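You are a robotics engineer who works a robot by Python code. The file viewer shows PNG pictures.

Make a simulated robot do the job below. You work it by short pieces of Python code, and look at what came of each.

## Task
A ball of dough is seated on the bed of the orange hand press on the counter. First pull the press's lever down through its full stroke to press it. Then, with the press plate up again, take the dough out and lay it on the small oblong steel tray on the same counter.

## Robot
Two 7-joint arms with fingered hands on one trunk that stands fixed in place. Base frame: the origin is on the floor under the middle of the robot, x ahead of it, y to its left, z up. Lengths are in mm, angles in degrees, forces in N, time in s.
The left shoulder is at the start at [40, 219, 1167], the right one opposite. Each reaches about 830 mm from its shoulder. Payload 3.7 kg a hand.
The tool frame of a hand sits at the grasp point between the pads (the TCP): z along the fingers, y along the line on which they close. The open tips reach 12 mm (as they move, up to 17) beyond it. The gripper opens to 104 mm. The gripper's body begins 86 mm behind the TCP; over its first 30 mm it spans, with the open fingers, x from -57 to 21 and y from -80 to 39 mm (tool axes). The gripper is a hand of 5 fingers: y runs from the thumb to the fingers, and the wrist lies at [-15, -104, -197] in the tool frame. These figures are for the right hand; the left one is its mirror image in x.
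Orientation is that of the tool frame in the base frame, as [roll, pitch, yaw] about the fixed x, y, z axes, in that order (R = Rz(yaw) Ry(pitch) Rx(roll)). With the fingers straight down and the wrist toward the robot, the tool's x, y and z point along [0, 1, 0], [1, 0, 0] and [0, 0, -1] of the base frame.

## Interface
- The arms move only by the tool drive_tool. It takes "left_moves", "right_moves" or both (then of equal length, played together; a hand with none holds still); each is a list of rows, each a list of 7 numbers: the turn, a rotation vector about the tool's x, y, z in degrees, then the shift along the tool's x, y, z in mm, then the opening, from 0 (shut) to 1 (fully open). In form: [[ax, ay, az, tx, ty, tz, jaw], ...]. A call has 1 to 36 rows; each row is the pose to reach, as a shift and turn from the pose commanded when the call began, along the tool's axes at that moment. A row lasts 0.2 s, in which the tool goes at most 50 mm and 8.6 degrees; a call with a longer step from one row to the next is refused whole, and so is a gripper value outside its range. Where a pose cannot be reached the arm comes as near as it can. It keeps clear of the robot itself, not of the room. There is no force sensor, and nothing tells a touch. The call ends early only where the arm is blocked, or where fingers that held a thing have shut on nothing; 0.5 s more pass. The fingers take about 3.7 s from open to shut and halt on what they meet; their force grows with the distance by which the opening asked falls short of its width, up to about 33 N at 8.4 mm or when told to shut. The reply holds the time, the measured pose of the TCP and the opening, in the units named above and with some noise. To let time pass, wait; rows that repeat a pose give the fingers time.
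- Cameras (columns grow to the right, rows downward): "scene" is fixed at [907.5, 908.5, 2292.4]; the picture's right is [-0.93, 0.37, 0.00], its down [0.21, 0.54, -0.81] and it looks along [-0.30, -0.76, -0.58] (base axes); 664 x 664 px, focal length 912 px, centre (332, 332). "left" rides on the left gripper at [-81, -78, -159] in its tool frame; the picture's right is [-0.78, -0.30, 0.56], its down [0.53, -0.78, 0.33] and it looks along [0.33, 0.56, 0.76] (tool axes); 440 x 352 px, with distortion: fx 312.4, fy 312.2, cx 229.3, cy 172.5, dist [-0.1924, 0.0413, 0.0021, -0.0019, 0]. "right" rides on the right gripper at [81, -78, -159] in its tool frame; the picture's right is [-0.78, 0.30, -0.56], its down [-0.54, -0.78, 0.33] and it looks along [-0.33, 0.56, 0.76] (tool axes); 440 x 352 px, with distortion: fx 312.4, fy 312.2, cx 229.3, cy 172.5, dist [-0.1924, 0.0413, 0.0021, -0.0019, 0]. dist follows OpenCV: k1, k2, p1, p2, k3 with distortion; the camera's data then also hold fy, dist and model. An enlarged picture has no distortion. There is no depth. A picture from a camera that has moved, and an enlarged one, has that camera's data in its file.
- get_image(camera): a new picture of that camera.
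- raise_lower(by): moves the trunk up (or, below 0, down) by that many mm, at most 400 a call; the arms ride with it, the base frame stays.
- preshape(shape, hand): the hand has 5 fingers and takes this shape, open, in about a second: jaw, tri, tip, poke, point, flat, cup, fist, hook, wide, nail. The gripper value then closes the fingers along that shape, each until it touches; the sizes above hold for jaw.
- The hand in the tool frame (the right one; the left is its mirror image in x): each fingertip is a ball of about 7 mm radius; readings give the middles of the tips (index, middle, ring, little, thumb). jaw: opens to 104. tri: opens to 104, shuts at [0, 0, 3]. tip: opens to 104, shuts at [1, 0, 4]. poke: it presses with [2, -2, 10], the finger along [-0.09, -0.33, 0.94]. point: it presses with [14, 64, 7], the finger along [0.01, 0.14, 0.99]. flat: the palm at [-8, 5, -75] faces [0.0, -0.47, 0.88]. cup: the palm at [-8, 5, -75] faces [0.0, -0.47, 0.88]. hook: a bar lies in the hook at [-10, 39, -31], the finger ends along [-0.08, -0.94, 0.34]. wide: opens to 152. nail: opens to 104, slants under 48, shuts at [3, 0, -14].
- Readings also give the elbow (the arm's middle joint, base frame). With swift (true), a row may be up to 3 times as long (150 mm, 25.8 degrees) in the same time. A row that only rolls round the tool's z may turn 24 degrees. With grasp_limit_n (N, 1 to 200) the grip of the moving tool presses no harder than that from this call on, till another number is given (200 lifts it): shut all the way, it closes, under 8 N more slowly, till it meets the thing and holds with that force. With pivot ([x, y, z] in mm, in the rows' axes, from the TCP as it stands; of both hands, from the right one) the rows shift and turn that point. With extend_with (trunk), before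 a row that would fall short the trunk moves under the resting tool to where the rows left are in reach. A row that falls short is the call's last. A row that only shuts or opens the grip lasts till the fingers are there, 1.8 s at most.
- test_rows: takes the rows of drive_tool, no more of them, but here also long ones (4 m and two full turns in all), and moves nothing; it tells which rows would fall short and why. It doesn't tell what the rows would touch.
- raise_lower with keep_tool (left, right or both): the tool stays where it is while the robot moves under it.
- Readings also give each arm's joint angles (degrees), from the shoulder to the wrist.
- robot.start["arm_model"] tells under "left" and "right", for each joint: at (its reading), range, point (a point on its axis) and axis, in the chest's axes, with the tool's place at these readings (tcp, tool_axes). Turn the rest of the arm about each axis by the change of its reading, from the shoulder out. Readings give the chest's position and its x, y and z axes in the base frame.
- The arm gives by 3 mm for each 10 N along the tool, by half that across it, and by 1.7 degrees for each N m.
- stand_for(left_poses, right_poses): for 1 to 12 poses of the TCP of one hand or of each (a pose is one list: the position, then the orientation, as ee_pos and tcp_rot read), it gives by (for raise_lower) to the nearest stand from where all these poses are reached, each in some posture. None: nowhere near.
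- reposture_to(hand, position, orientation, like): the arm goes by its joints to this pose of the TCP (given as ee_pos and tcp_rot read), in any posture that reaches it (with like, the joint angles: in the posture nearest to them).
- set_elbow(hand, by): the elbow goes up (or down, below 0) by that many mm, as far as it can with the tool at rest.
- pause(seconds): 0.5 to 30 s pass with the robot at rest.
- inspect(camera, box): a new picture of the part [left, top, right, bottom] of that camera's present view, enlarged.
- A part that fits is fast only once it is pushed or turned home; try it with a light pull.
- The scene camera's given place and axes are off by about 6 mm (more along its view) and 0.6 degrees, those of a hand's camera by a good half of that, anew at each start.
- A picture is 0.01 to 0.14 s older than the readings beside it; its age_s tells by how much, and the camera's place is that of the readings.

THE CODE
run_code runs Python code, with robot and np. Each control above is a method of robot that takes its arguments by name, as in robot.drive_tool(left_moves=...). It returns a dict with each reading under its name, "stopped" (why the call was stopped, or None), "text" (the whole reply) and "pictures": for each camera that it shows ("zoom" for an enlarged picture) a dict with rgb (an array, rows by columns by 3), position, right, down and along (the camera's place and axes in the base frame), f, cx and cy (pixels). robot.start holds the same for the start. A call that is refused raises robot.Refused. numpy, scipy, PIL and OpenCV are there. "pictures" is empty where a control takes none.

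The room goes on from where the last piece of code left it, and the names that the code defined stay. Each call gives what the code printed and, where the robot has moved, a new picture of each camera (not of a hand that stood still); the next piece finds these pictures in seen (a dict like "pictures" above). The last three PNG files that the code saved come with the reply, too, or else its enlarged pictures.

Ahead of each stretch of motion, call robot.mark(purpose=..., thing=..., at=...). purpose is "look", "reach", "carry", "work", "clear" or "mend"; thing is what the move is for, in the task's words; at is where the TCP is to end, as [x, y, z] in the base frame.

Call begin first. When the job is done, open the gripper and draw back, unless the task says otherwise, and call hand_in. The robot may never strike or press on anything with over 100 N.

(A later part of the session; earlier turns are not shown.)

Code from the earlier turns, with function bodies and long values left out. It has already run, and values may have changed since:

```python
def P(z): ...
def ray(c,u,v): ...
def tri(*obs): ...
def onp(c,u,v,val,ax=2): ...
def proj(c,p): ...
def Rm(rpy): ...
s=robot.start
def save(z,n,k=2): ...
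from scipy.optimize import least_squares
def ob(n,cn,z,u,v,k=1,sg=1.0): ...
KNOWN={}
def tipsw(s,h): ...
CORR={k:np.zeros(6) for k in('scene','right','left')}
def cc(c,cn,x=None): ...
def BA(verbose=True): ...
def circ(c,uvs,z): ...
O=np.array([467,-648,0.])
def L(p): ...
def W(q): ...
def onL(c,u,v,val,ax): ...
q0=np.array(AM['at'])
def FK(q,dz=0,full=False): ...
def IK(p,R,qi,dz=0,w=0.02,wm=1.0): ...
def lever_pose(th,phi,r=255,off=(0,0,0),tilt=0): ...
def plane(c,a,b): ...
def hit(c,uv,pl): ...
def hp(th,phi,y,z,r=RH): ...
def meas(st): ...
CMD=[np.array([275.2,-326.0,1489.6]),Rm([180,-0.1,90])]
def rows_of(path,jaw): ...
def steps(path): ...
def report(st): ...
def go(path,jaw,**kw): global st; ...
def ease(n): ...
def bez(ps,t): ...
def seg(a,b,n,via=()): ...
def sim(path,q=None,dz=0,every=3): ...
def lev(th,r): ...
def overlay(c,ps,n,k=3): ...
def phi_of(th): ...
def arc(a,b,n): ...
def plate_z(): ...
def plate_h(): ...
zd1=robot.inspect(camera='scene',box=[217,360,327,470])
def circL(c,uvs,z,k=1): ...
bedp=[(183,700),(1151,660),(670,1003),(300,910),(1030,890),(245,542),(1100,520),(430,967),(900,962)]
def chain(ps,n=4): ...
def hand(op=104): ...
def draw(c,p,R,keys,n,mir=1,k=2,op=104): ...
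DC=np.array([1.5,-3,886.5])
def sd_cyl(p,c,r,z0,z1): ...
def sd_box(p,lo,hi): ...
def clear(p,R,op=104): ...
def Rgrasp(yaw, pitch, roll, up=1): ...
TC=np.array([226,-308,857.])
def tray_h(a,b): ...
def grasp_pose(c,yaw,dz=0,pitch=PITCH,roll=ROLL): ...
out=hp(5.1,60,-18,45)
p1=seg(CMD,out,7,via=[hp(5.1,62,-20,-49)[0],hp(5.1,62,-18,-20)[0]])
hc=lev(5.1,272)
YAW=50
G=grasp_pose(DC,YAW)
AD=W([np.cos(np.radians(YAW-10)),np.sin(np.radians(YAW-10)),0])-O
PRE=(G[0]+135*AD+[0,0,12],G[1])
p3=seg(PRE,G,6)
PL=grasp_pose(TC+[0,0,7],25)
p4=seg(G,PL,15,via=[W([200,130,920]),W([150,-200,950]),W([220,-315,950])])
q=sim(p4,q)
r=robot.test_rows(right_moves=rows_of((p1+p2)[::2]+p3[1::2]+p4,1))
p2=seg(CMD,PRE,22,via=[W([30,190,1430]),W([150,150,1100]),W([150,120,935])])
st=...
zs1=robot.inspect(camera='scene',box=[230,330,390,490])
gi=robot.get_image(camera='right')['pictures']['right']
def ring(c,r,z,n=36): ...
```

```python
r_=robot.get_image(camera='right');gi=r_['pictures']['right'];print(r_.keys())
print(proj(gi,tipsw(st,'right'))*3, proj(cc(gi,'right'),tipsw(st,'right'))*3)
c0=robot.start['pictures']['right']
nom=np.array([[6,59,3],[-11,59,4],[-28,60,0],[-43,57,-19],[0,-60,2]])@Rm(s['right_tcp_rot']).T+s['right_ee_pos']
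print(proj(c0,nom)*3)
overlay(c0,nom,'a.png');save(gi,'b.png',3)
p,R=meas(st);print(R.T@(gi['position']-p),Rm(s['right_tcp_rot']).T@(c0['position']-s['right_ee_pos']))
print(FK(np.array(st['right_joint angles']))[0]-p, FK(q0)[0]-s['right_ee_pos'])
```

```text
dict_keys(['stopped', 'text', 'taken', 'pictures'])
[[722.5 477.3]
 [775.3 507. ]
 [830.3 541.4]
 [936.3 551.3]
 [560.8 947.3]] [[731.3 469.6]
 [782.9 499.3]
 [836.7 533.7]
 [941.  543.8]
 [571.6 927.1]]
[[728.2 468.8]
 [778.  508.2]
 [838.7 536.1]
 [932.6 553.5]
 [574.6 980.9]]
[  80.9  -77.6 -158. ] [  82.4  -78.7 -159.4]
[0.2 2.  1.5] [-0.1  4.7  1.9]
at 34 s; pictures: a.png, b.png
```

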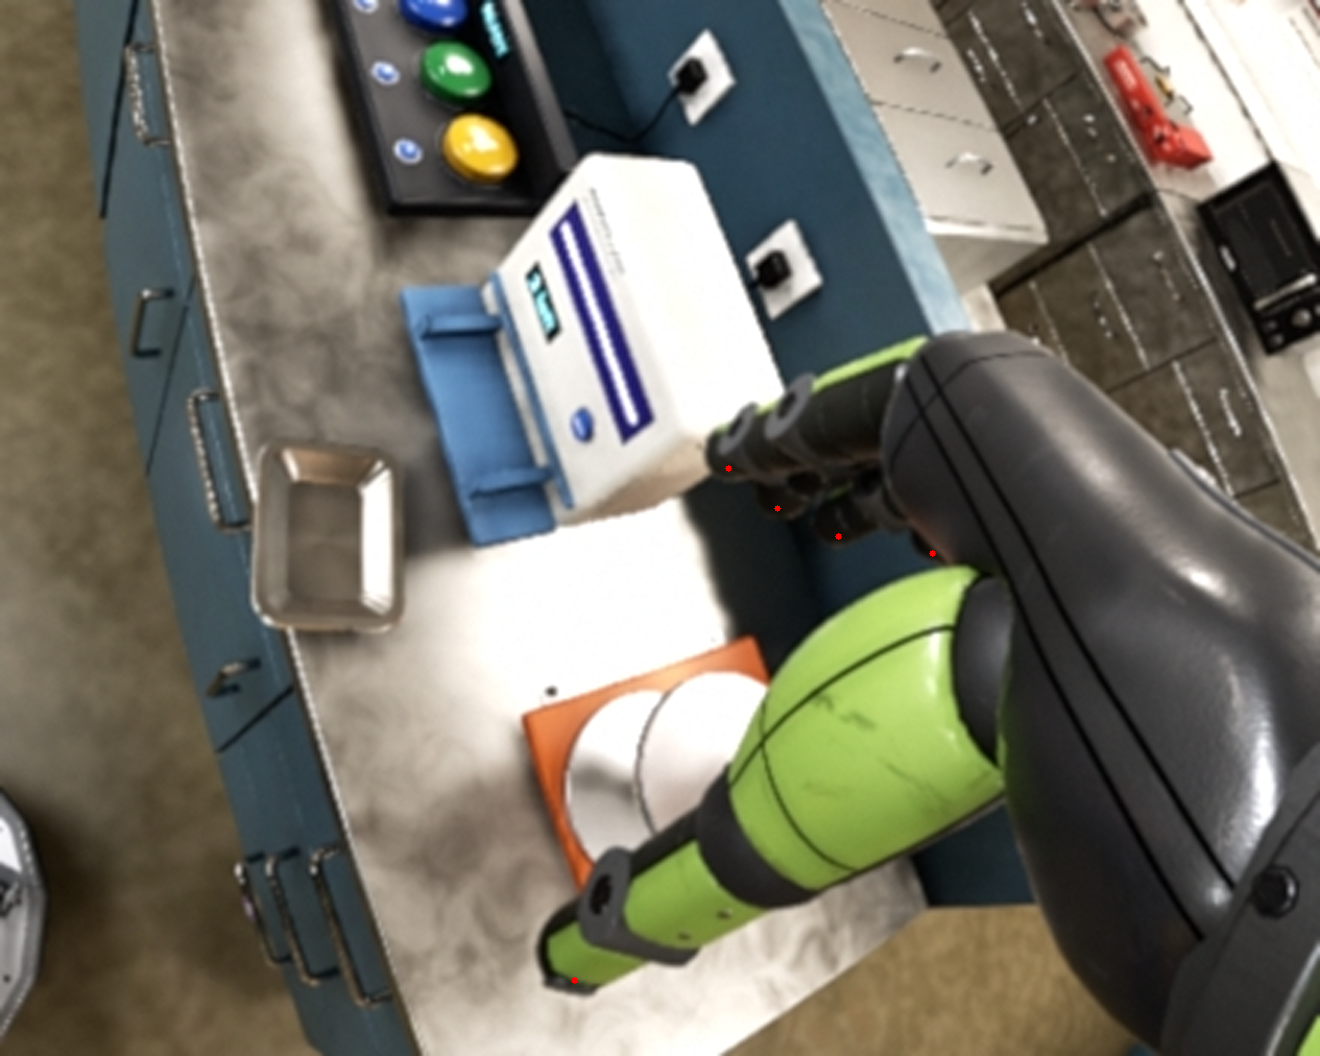

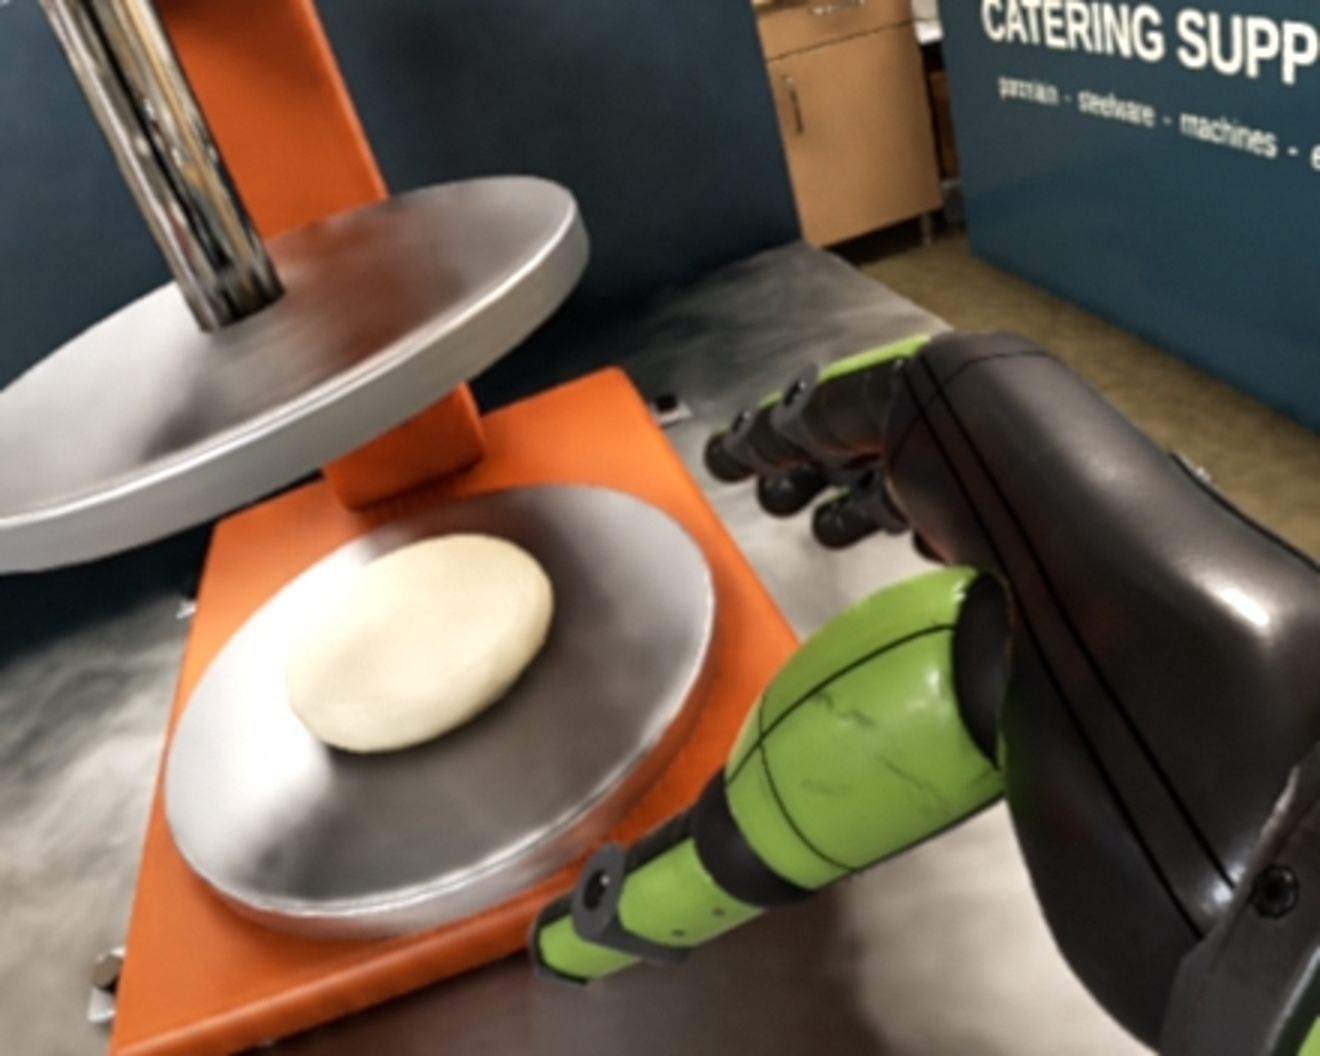

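```python
bedg=[(166,790),(185,710),(245,622),(330,553),(450,502),(570,485),(660,510),(714,600),(680,715),(560,833),(440,892),(320,915),(220,892)]
platg=[(0,392),(100,322),(330,219),(440,184),(520,177),(574,203),(520,275),(400,358),(250,435),(100,495),(0,523)]
platb=[(590,245),(550,320),(460,385),(330,463),(200,524),(60,566)]
doug=[(287,680),(320,608),(400,550),(470,534),(530,556),(553,605),(520,675),(450,732),(375,752),(315,735)]
def fitoff(c,sets):
    def f(x):
        r=[]
        for uvs,rad,z in sets:
            cur=proj(c,np.array(ring(DC+[x[0],x[1],0],rad,z+x[2],720)))*3
            for uv in uvs:
                i=np.argmin(np.linalg.norm(cur-uv,axis=1));t=cur[(i+1)%720]-cur[i-1];t/=np.linalg.norm(t);d=uv-cur[i];r.append(d[0]*t[1]-d[1]*t[0])
        return np.array(r)
    o=least_squares(f,[0,0,0.],diff_step=None,x_scale=1);return o.x,np.sqrt(np.mean(o.fun**2))
sets=[(bedg,94,886.5),(platg,89.5,1007.2),(platb,90,996)]
print('corr',fitoff(cc(gi,'right'),sets),'raw',fitoff(gi,sets))
print('bed only',fitoff(cc(gi,'right'),sets[:1]),'plate only',fitoff(cc(gi,'right'),sets[1:]))
# add to the adjustment
p,R=meas(st)
for i,uv in enumerate([(731,455),(784,491),(839,521)]):
    KNOWN['t2_%d'%i]=gi['position']+R@(np.array([[6,58,3],[-11,58.5,4],[-28,58.5,0]][i])-[81,-78,-159]);ob('t2_%d'%i,'right',gi,*uv,3,1.3)
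KNOWN['t0_4']=c0['position']+Rm(s['right_tcp_rot'])@(np.array([0,-59.5,2])-[81,-78,-159]);ob('t0_4','right',c0,573,958,3,2)
ob('ramplate','right',gi,238,303,3,1.5);ob('bolt','right',gi,106,968,3,1.5)
KNOWN['t2_4']=tipsw(st,'right')[4];ob('t2_4','scene',zs1,848,695,2,4)
KNOWN['t2_2s']=tipsw(st,'right')[2];ob('t2_2s','scene',zs1,735,420,2,3)
OLD={k:v.copy() for k,v in CORR.items()}
res=BA(False);print({k:np.round(v,2).tolist() for k,v in CORR.items()})
for n in ('ramplate','tray','bolt','gt'):print(n,L(res[n]))
print('new',fitoff(cc(gi,'right'),sets))
for z in (882,886):print(circL(cc(P(zd1),'scene'),bedp,z,2),circL(cc(gi,'right'),bedg,z,3),circL(cc(gi,'right'),doug,z+9,3))
```

```text
corr (array([-2.3,  5.6, -5.5]), np.float64(1.9807093443694097)) raw (array([-6.1,  9.2, -6. ]), np.float64(2.0254200064605774))
bed only (array([-3.1,  5.7, -6.7]), np.float64(1.62447050125752)) plate only (array([-2.1,  5.2, -5.3]), np.float64(1.4691560875638312))
{'scene': [-0.21, -0.51, 0.2, 0.14, 2.22, -11.93], 'right': [-0.26, -0.11, -0.36, -1.64, 2.52, -2.44], 'left': [0.05, 0.01, 0.25, 1.55, -0.95, 7.7]}
ramplate [  -2.5    1.6 1002.3]
tray [ 223.6 -304.6  851.2]
bolt [  58.7 -118.2  858.1]
gt [ -24.    52.3 1453.5]
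new (array([-2.6,  5.3, -7.2]), np.float64(2.4083816011909995))
(array([  0.2,  -0. , 882. ]), np.float64(94.5), np.float64(1.5)) (array([  4. ,   3.4, 882. ]), np.float64(91.7), np.float64(1.8)) (array([  2.3,   3.7, 891. ]), np.float64(47.2), np.float64(3.8))
(array([  2.5,  -4. , 886. ]), np.float64(94.2), np.float64(1.5)) (array([  9.5,   4.7, 886. ]), np.float64(89.6), np.float64(1.8)) (array([  8.2,   5.1, 895. ]), np.float64(46.1), np.float64(3.7))
at 34 s; pictures: none, as the robot has not moved
```

```python
DC=np.array([-0.7,2.5,880.3]);ZP=989.5;TC=np.array([223.6,-304.6,851.])
G=grasp_pose(DC,YAW);BIAS=np.array(W([1.8,-0.8,0.8])-O);G=(G[0]-BIAS,G[1])
robot.mark(purpose='reach',thing='the dough',at=G[0].round().tolist())
go(seg(CMD,(G[0]+40*AD+[0,0,4],G[1]),7),1)
def look(op=104):
    global gi,zs
    zs=robot.inspect(camera='scene',box=[235,350,345,460]);overlay(cc(P(zs),'scene'),tipsw(st,'right'),'a.png',2)
    gi=robot.get_image(camera='right')['pictures']['right']
    overlay(cc(gi,'right'),ring(DC,94,DC[2])+ring(DC,90,DC[2]+121.2)+ring(DC,44.5,DC[2]+9),'b.png')
    print('tips rel',(L(tipsw(st,'right'))-DC).round(1).tolist())
look()
```

```text
stopped None t 35.8 L [ 21.4  16.5 907.8] err(tool) [ 1.1 -0.5  0.9] rot [-0.2 -0.2 -0. ]
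open 101.7 tips [[5.0, 58.4, 3.9], [-11.0, 58.6, 4.5], [-27.0, 59.0, -0.4], [-43.0, 57.1, -19.3], [-0.4, -59.7, 2.4]] 
q [23.7, 6.0, 66.4, 99.4, 19.9, -51.0, 18.2] elbow [476.5 -56.3 886.9] chest [0.8, -2.3, 1168.1]
tips rel [[-24.8, 45.7, 43.1], [-22.0, 54.4, 30.0], [-15.7, 66.2, 19.9], [1.1, 84.2, 16.9], [65.0, -24.5, 11.8]]
at 36 s; pictures: scene, right, a.png, b.png
```

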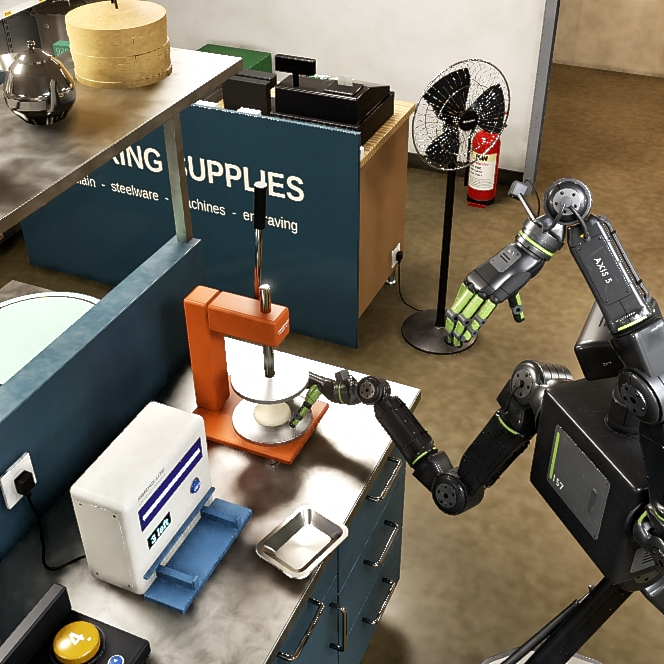

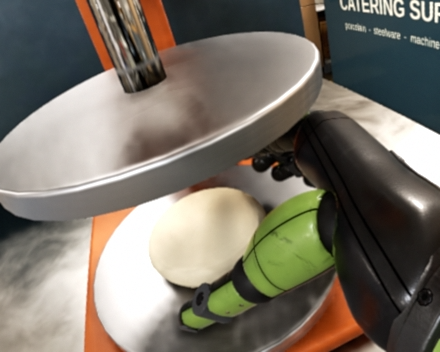

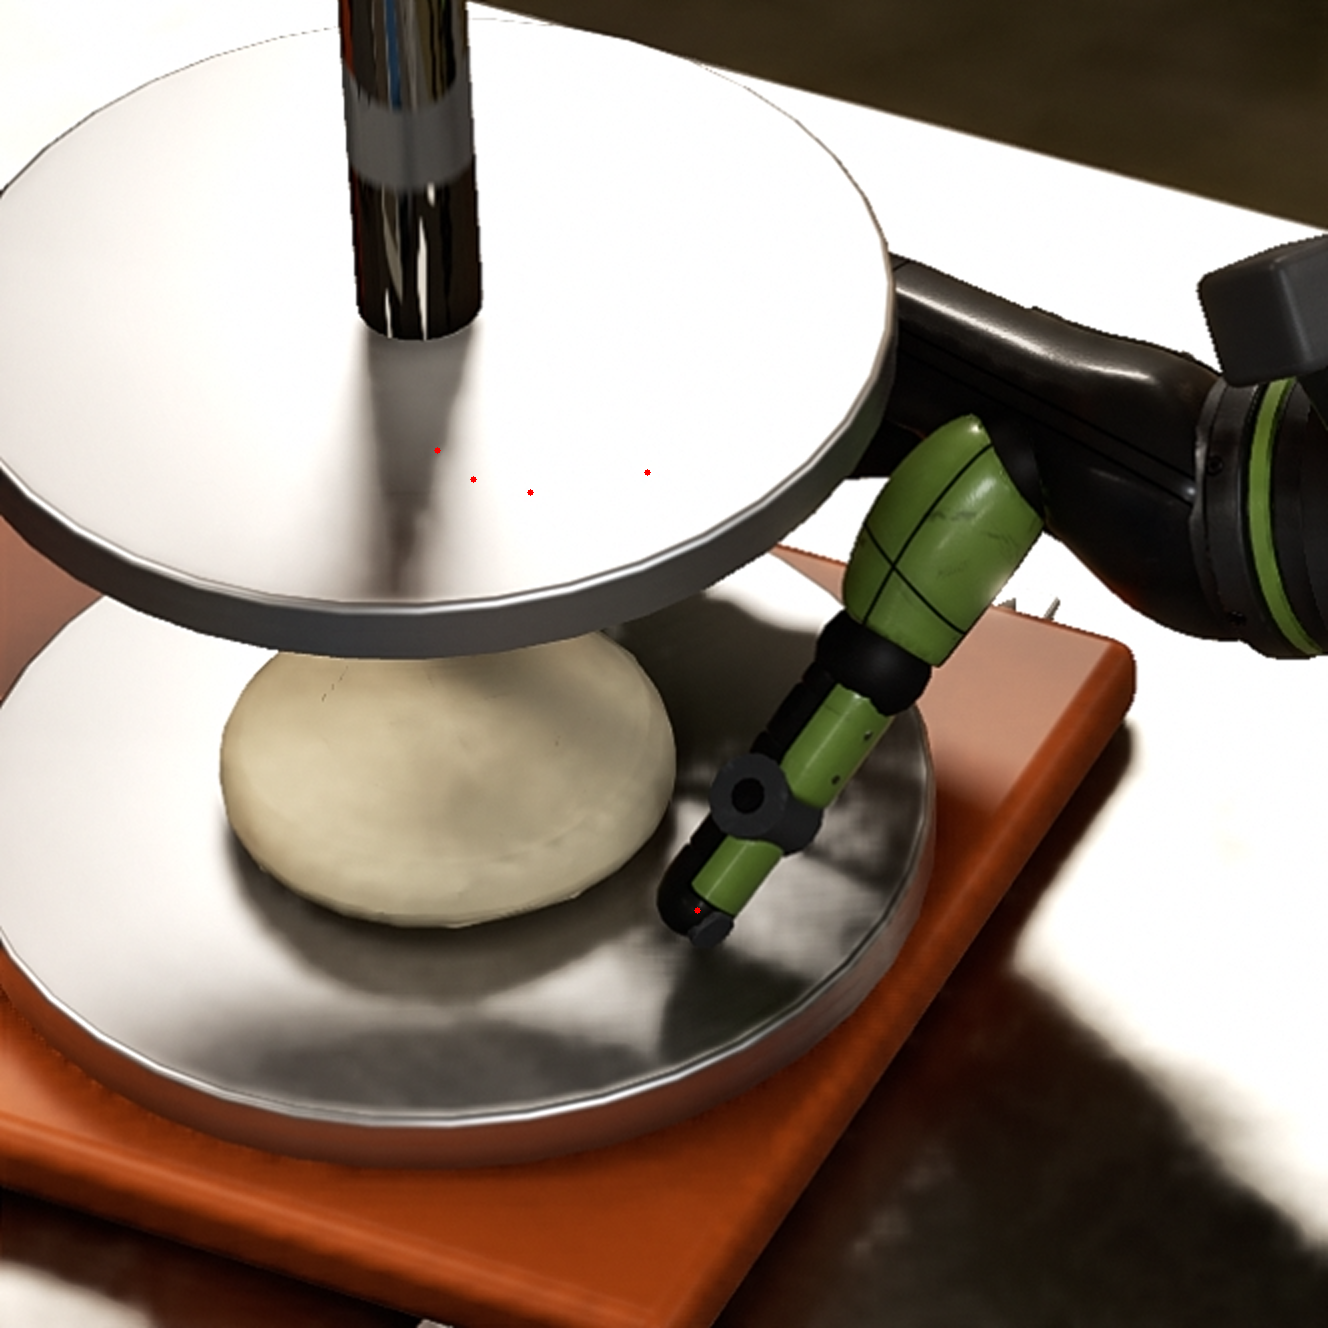

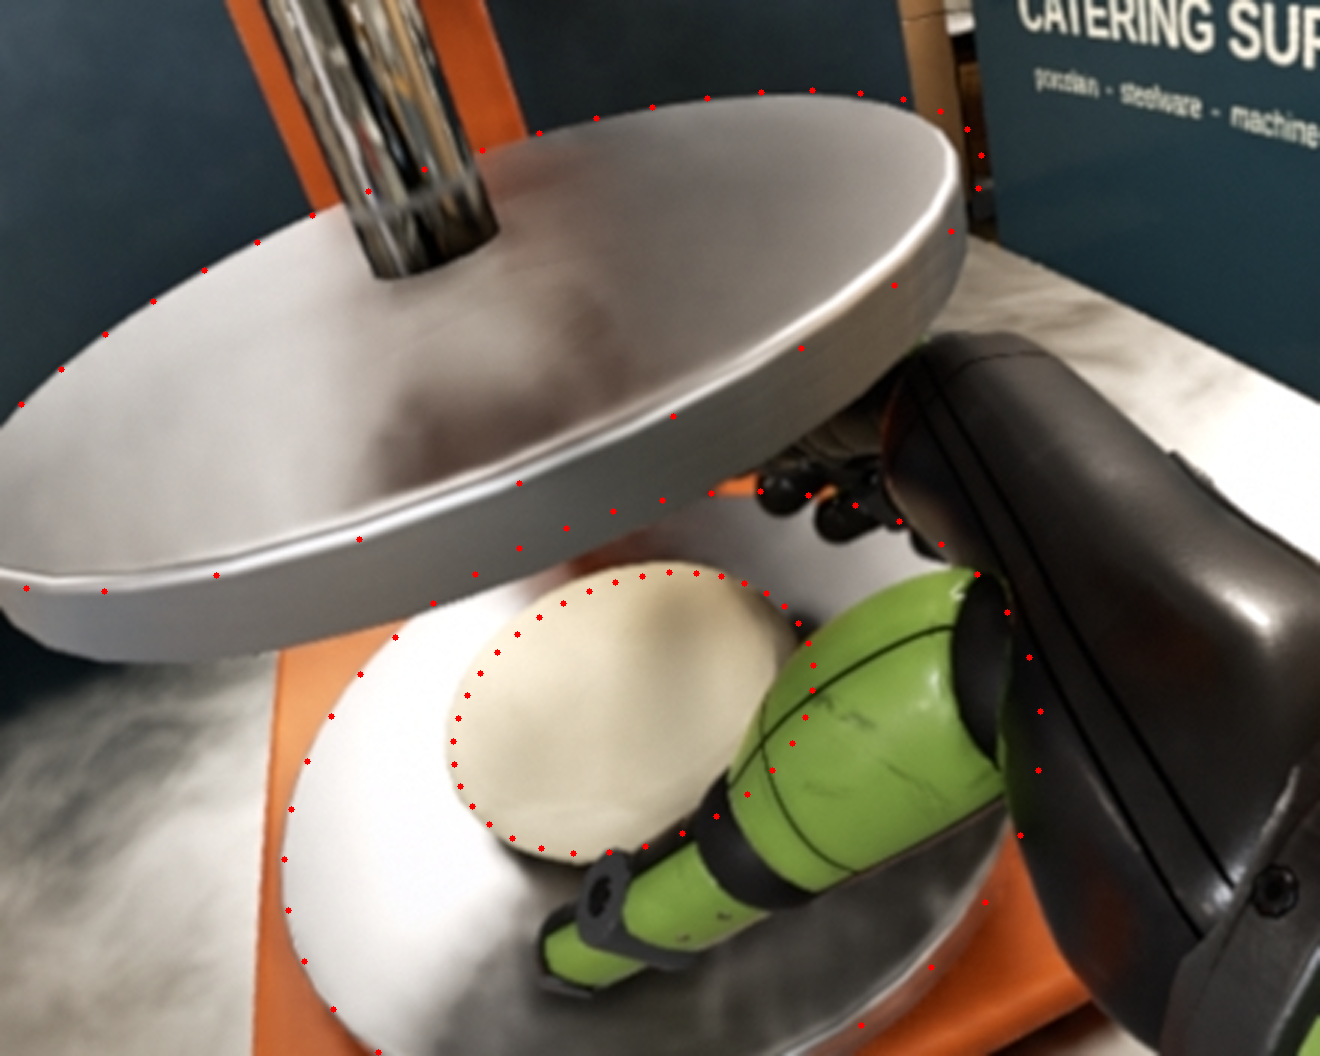

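```python
go(seg(CMD,(G[0]+W([0,-0.8,0.3])-O,G[1]),4),1);look()
```

```text
stopped None t 37.0 L [ -8.9 -10.5 904.7] err(tool) [ 1.8 -0.9  0.6] rot [-0.2 -0.2 -0. ]
open 101.7 tips [[5.0, 58.4, 3.9], [-11.0, 58.6, 4.5], [-27.0, 59.0, -0.4], [-43.0, 57.1, -19.3], [-0.4, -59.7, 2.4]] 
q [28.0, 6.5, 63.8, 92.7, 15.7, -46.4, 18.6] elbow [460.2 -72.5 896.1] chest [0.2, -1.3, 1166.1]
tips rel [[-55.1, 18.7, 40.0], [-52.2, 27.4, 26.9], [-46.0, 39.2, 16.8], [-29.2, 57.2, 13.8], [34.7, -51.5, 8.7]]
at 37 s; pictures: scene, right, a.png, b.png
```

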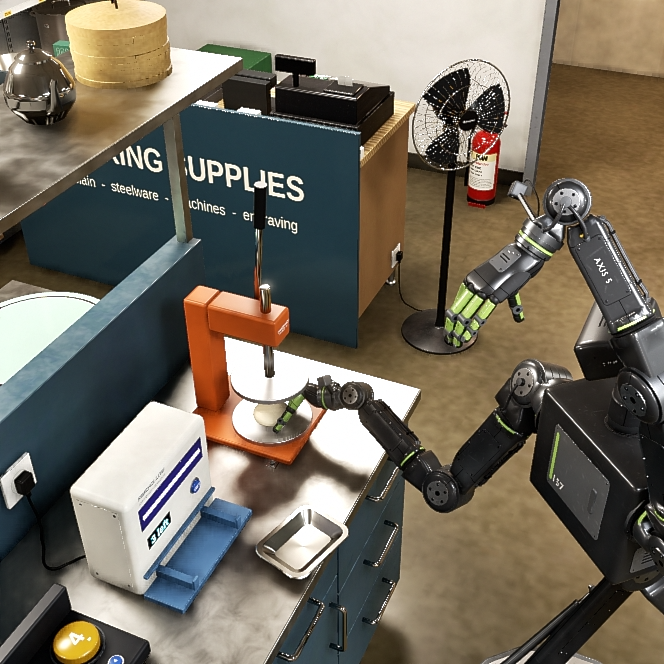

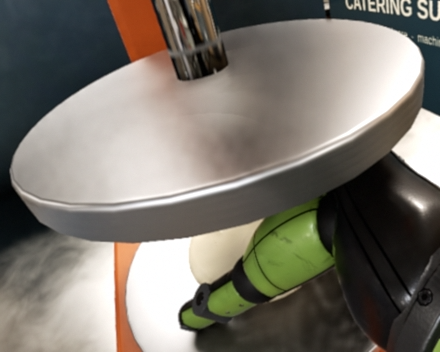

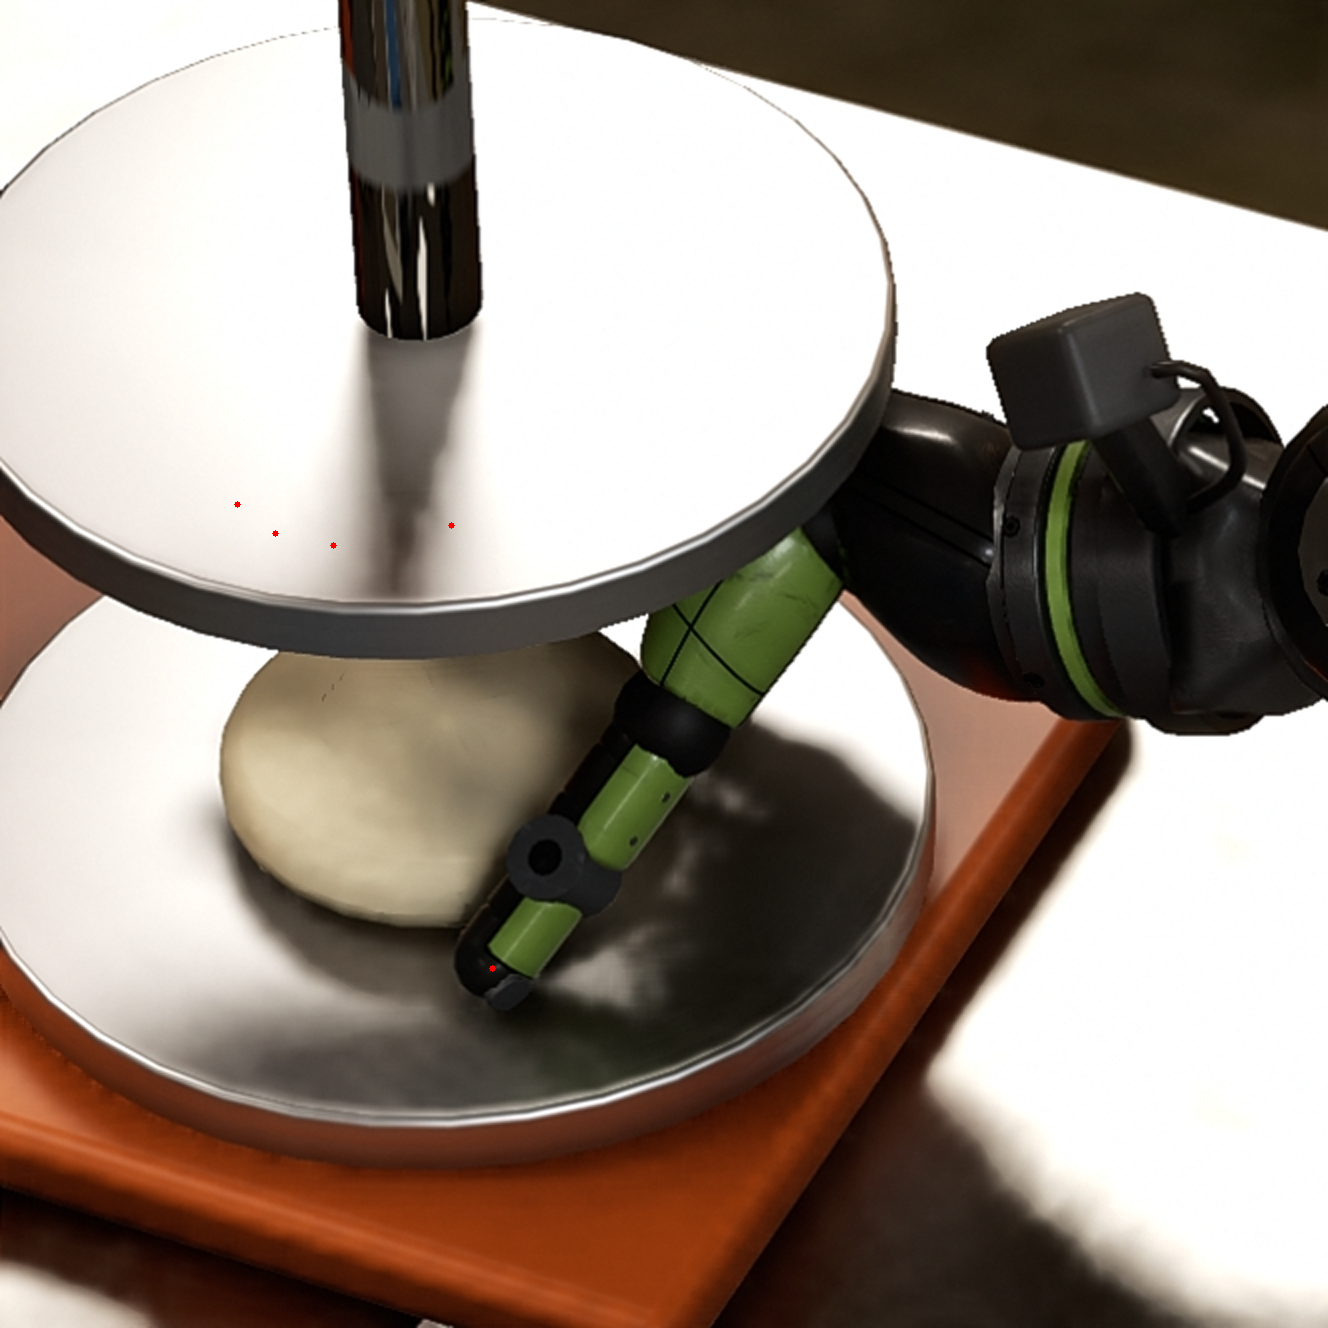

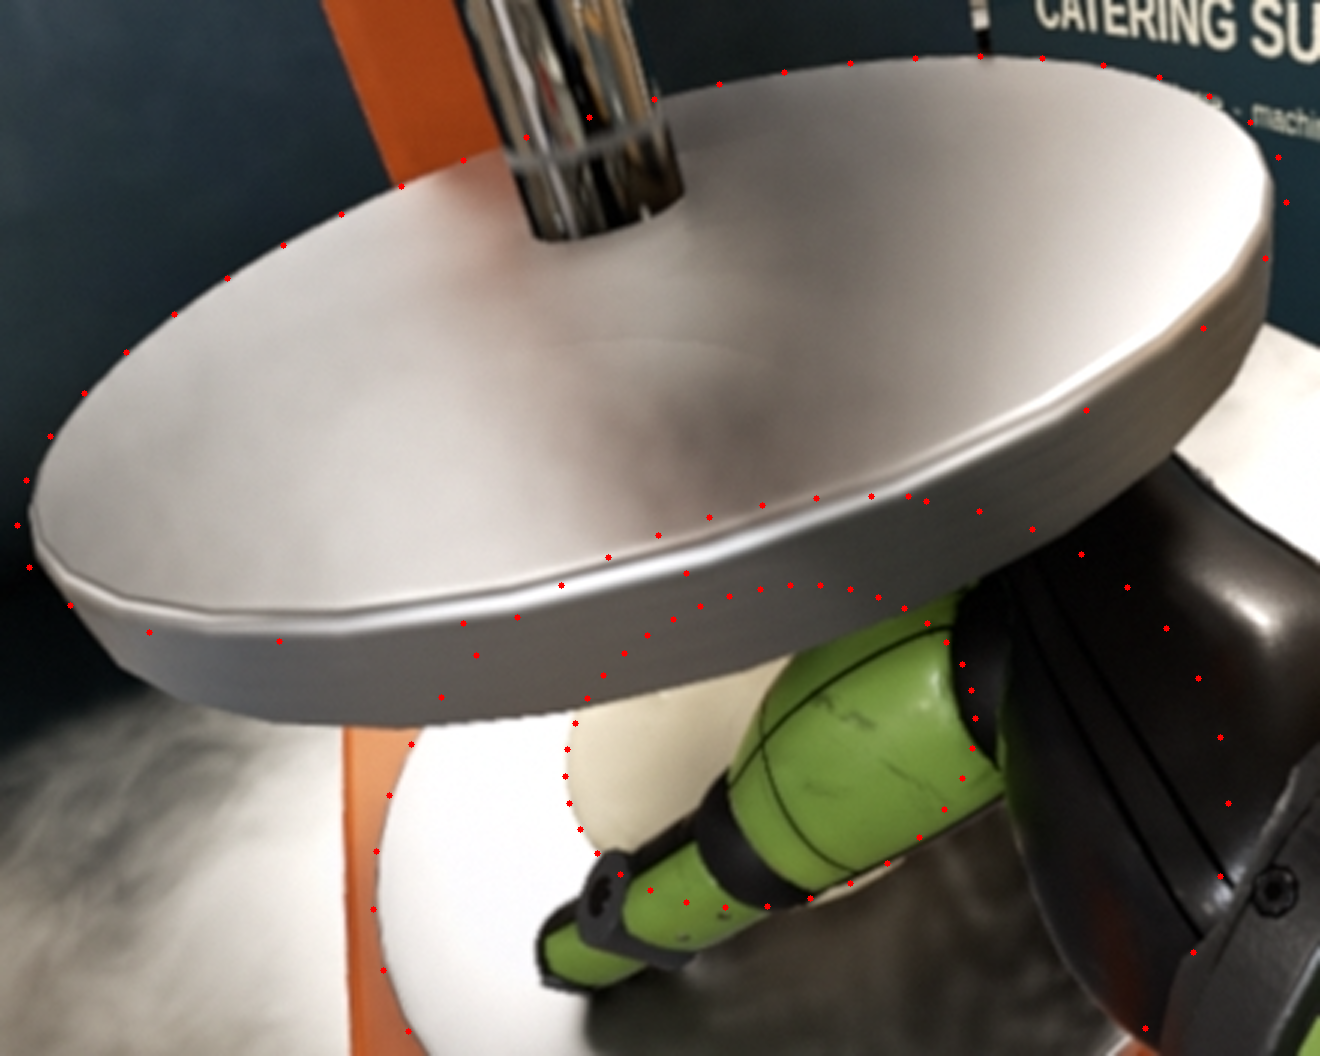

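```python
g2=(CMD[0]+[0,0,-1.5],CMD[1])
go([tuple(CMD),g2,g2],[0.9,0.82,0.70],grasp_limit_n=10);look()
```

```text
stopped None t 39.1 L [ -9.1  -9.9 903.9] err(tool) [ 2.1 -0.2 -0. ] rot [-0.  -0.1 -0.1]
open 58.8 tips [[6.1, 36.0, 3.7], [-11.5, 37.7, 3.3], [-26.7, 39.6, -0.2], [-41.7, 39.2, -13.3], [1.1, -34.3, 2.8]] 
q [27.9, 6.5, 63.8, 92.5, 16.0, -46.1, 18.5] elbow [458.4 -72.2 893.8] chest [0.1, -1.1, 1166.1]
tips rel [[-38.8, 4.7, 35.0], [-36.2, 15.7, 21.4], [-32.2, 27.3, 11.6], [-20.4, 42.6, 6.5], [15.2, -35.9, 14.9]]
at 40 s; pictures: scene, right, a.png, b.png
```

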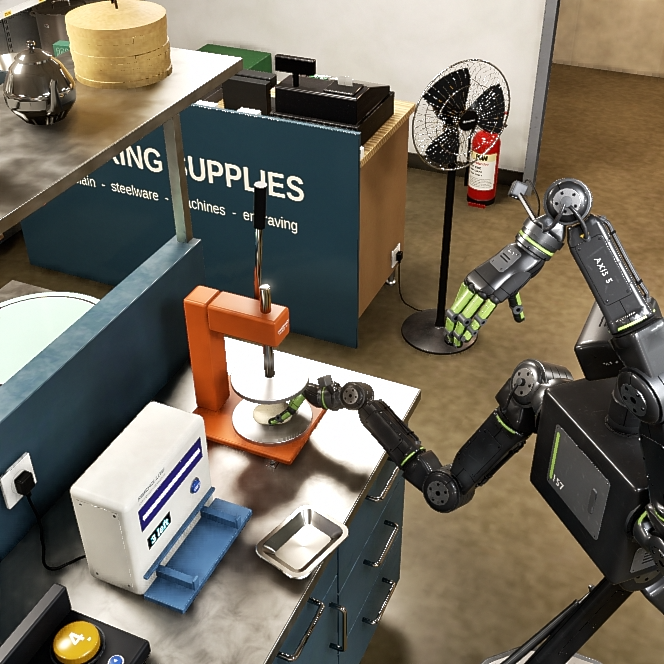

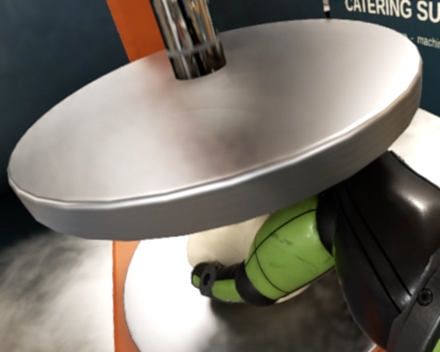

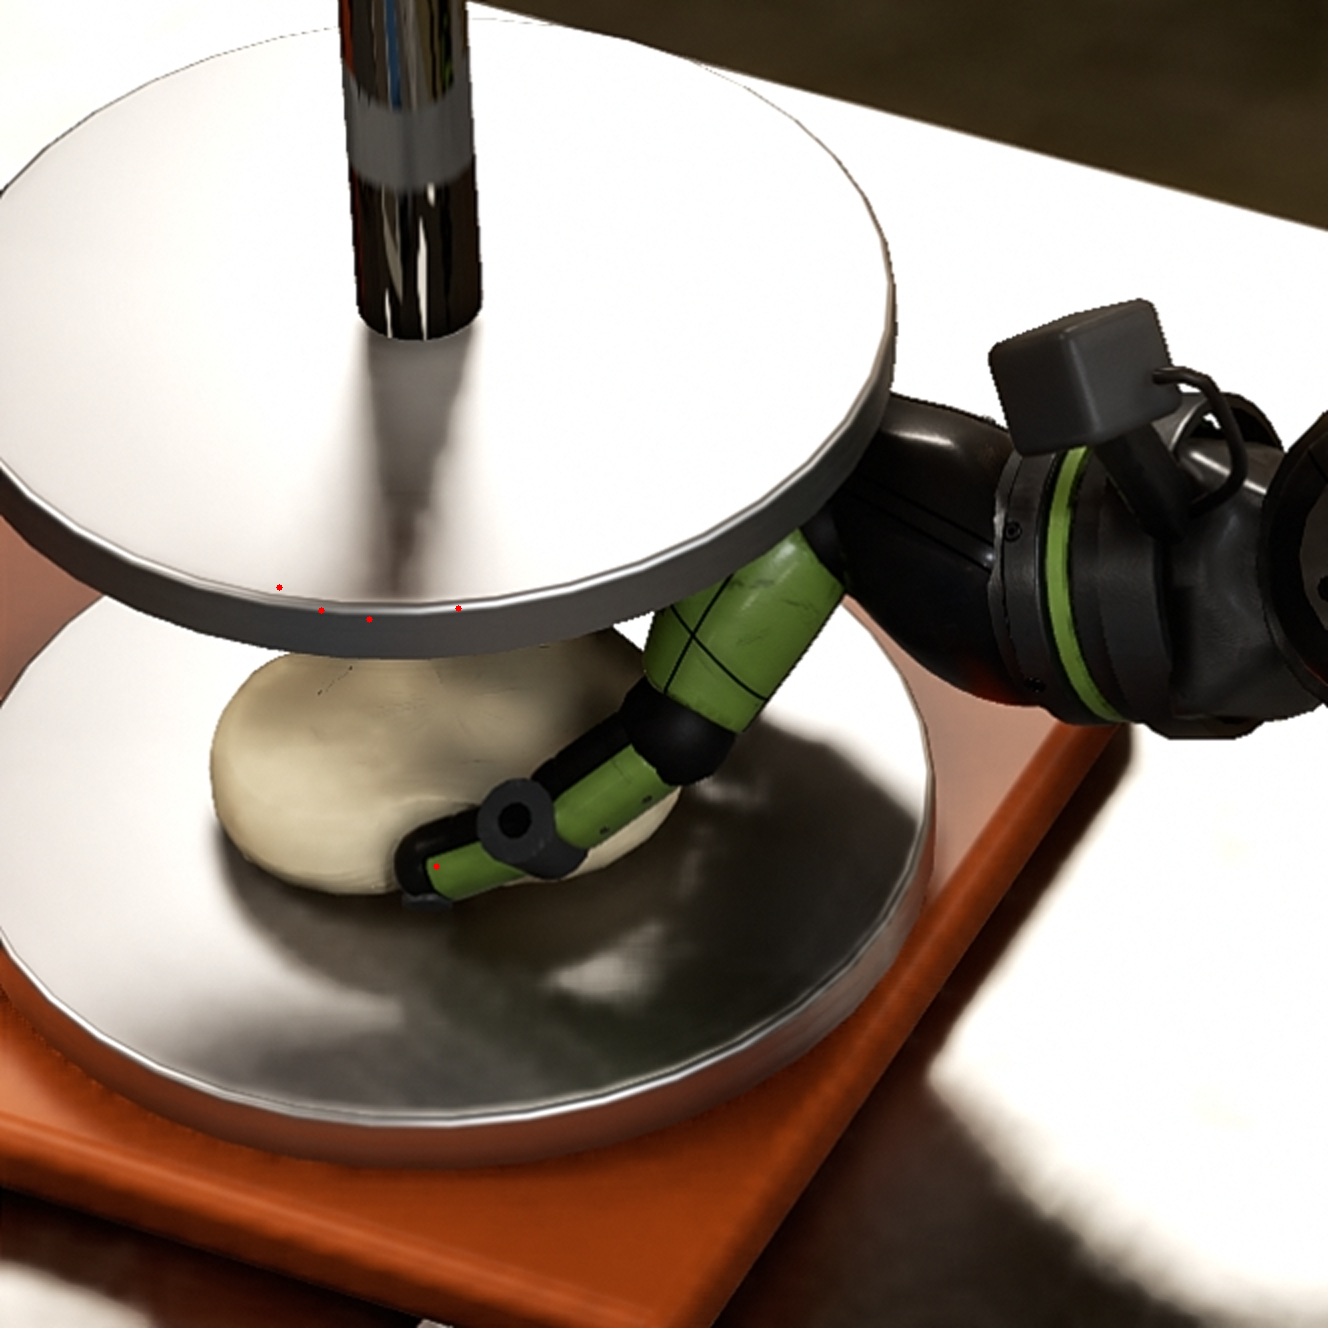

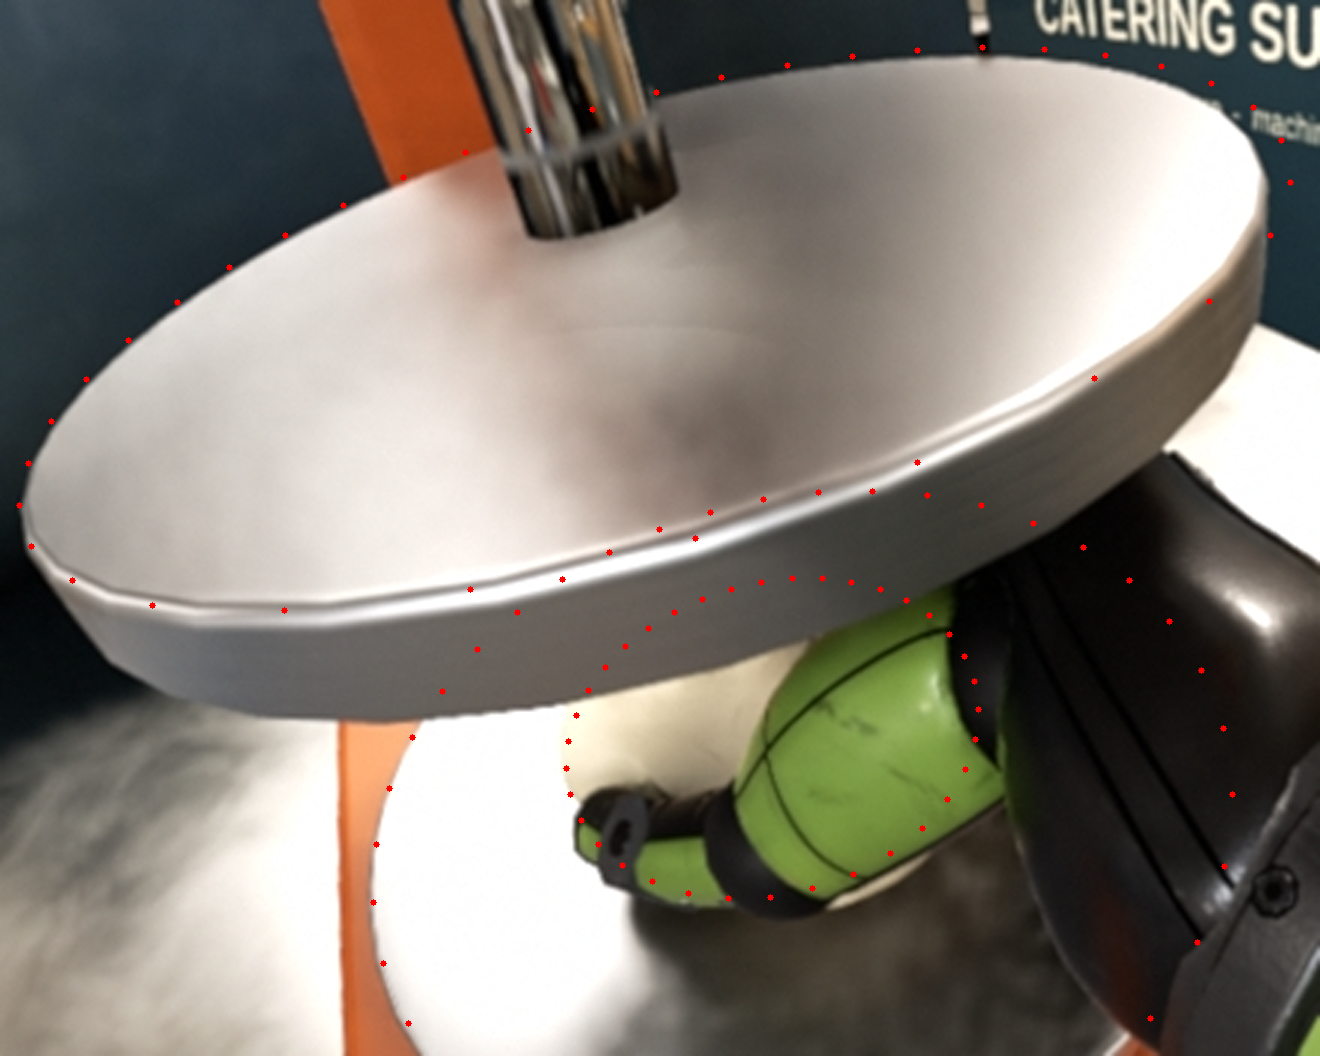

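```python
PL=grasp_pose(TC+[0,0,7],25)
robot.mark(purpose='carry',thing='the dough',at=PL[0].round().tolist())
GH=(CMD[0].copy(),CMD[1].copy());GM=meas(st)
path=[(GH[0]+d*AD+[0,0,h],GH[1]) for d,h in((1,3),(5,5.5),(14,6.5),(26,7),(38,7.5),(48,8))]
go(path,0.70,grasp_limit_n=5);look()
```

```text
stopped None t 41.3 L [ 28.5  20.7 911.2] err(tool) [ 1.5 -1.2 -0. ] rot [ 0.1 -0.1 -0.1]
open 52.7 tips [[6.2, 33.3, 4.5], [-11.3, 32.2, 4.1], [-26.5, 29.6, 1.4], [-42.2, 29.9, -11.7], [1.3, -36.6, 3.0]] 
q [23.3, 5.4, 67.3, 101.5, 20.4, -52.7, 17.8] elbow [480.1 -60.9 881.8] chest [0.1, -2.0, 1165.1]
tips rel [[0.2, 33.1, 41.2], [5.0, 42.3, 27.1], [11.8, 50.6, 15.7], [23.2, 66.7, 10.3], [54.4, -7.0, 21.8]]
at 41 s; pictures: scene, right, a.png, b.png
```

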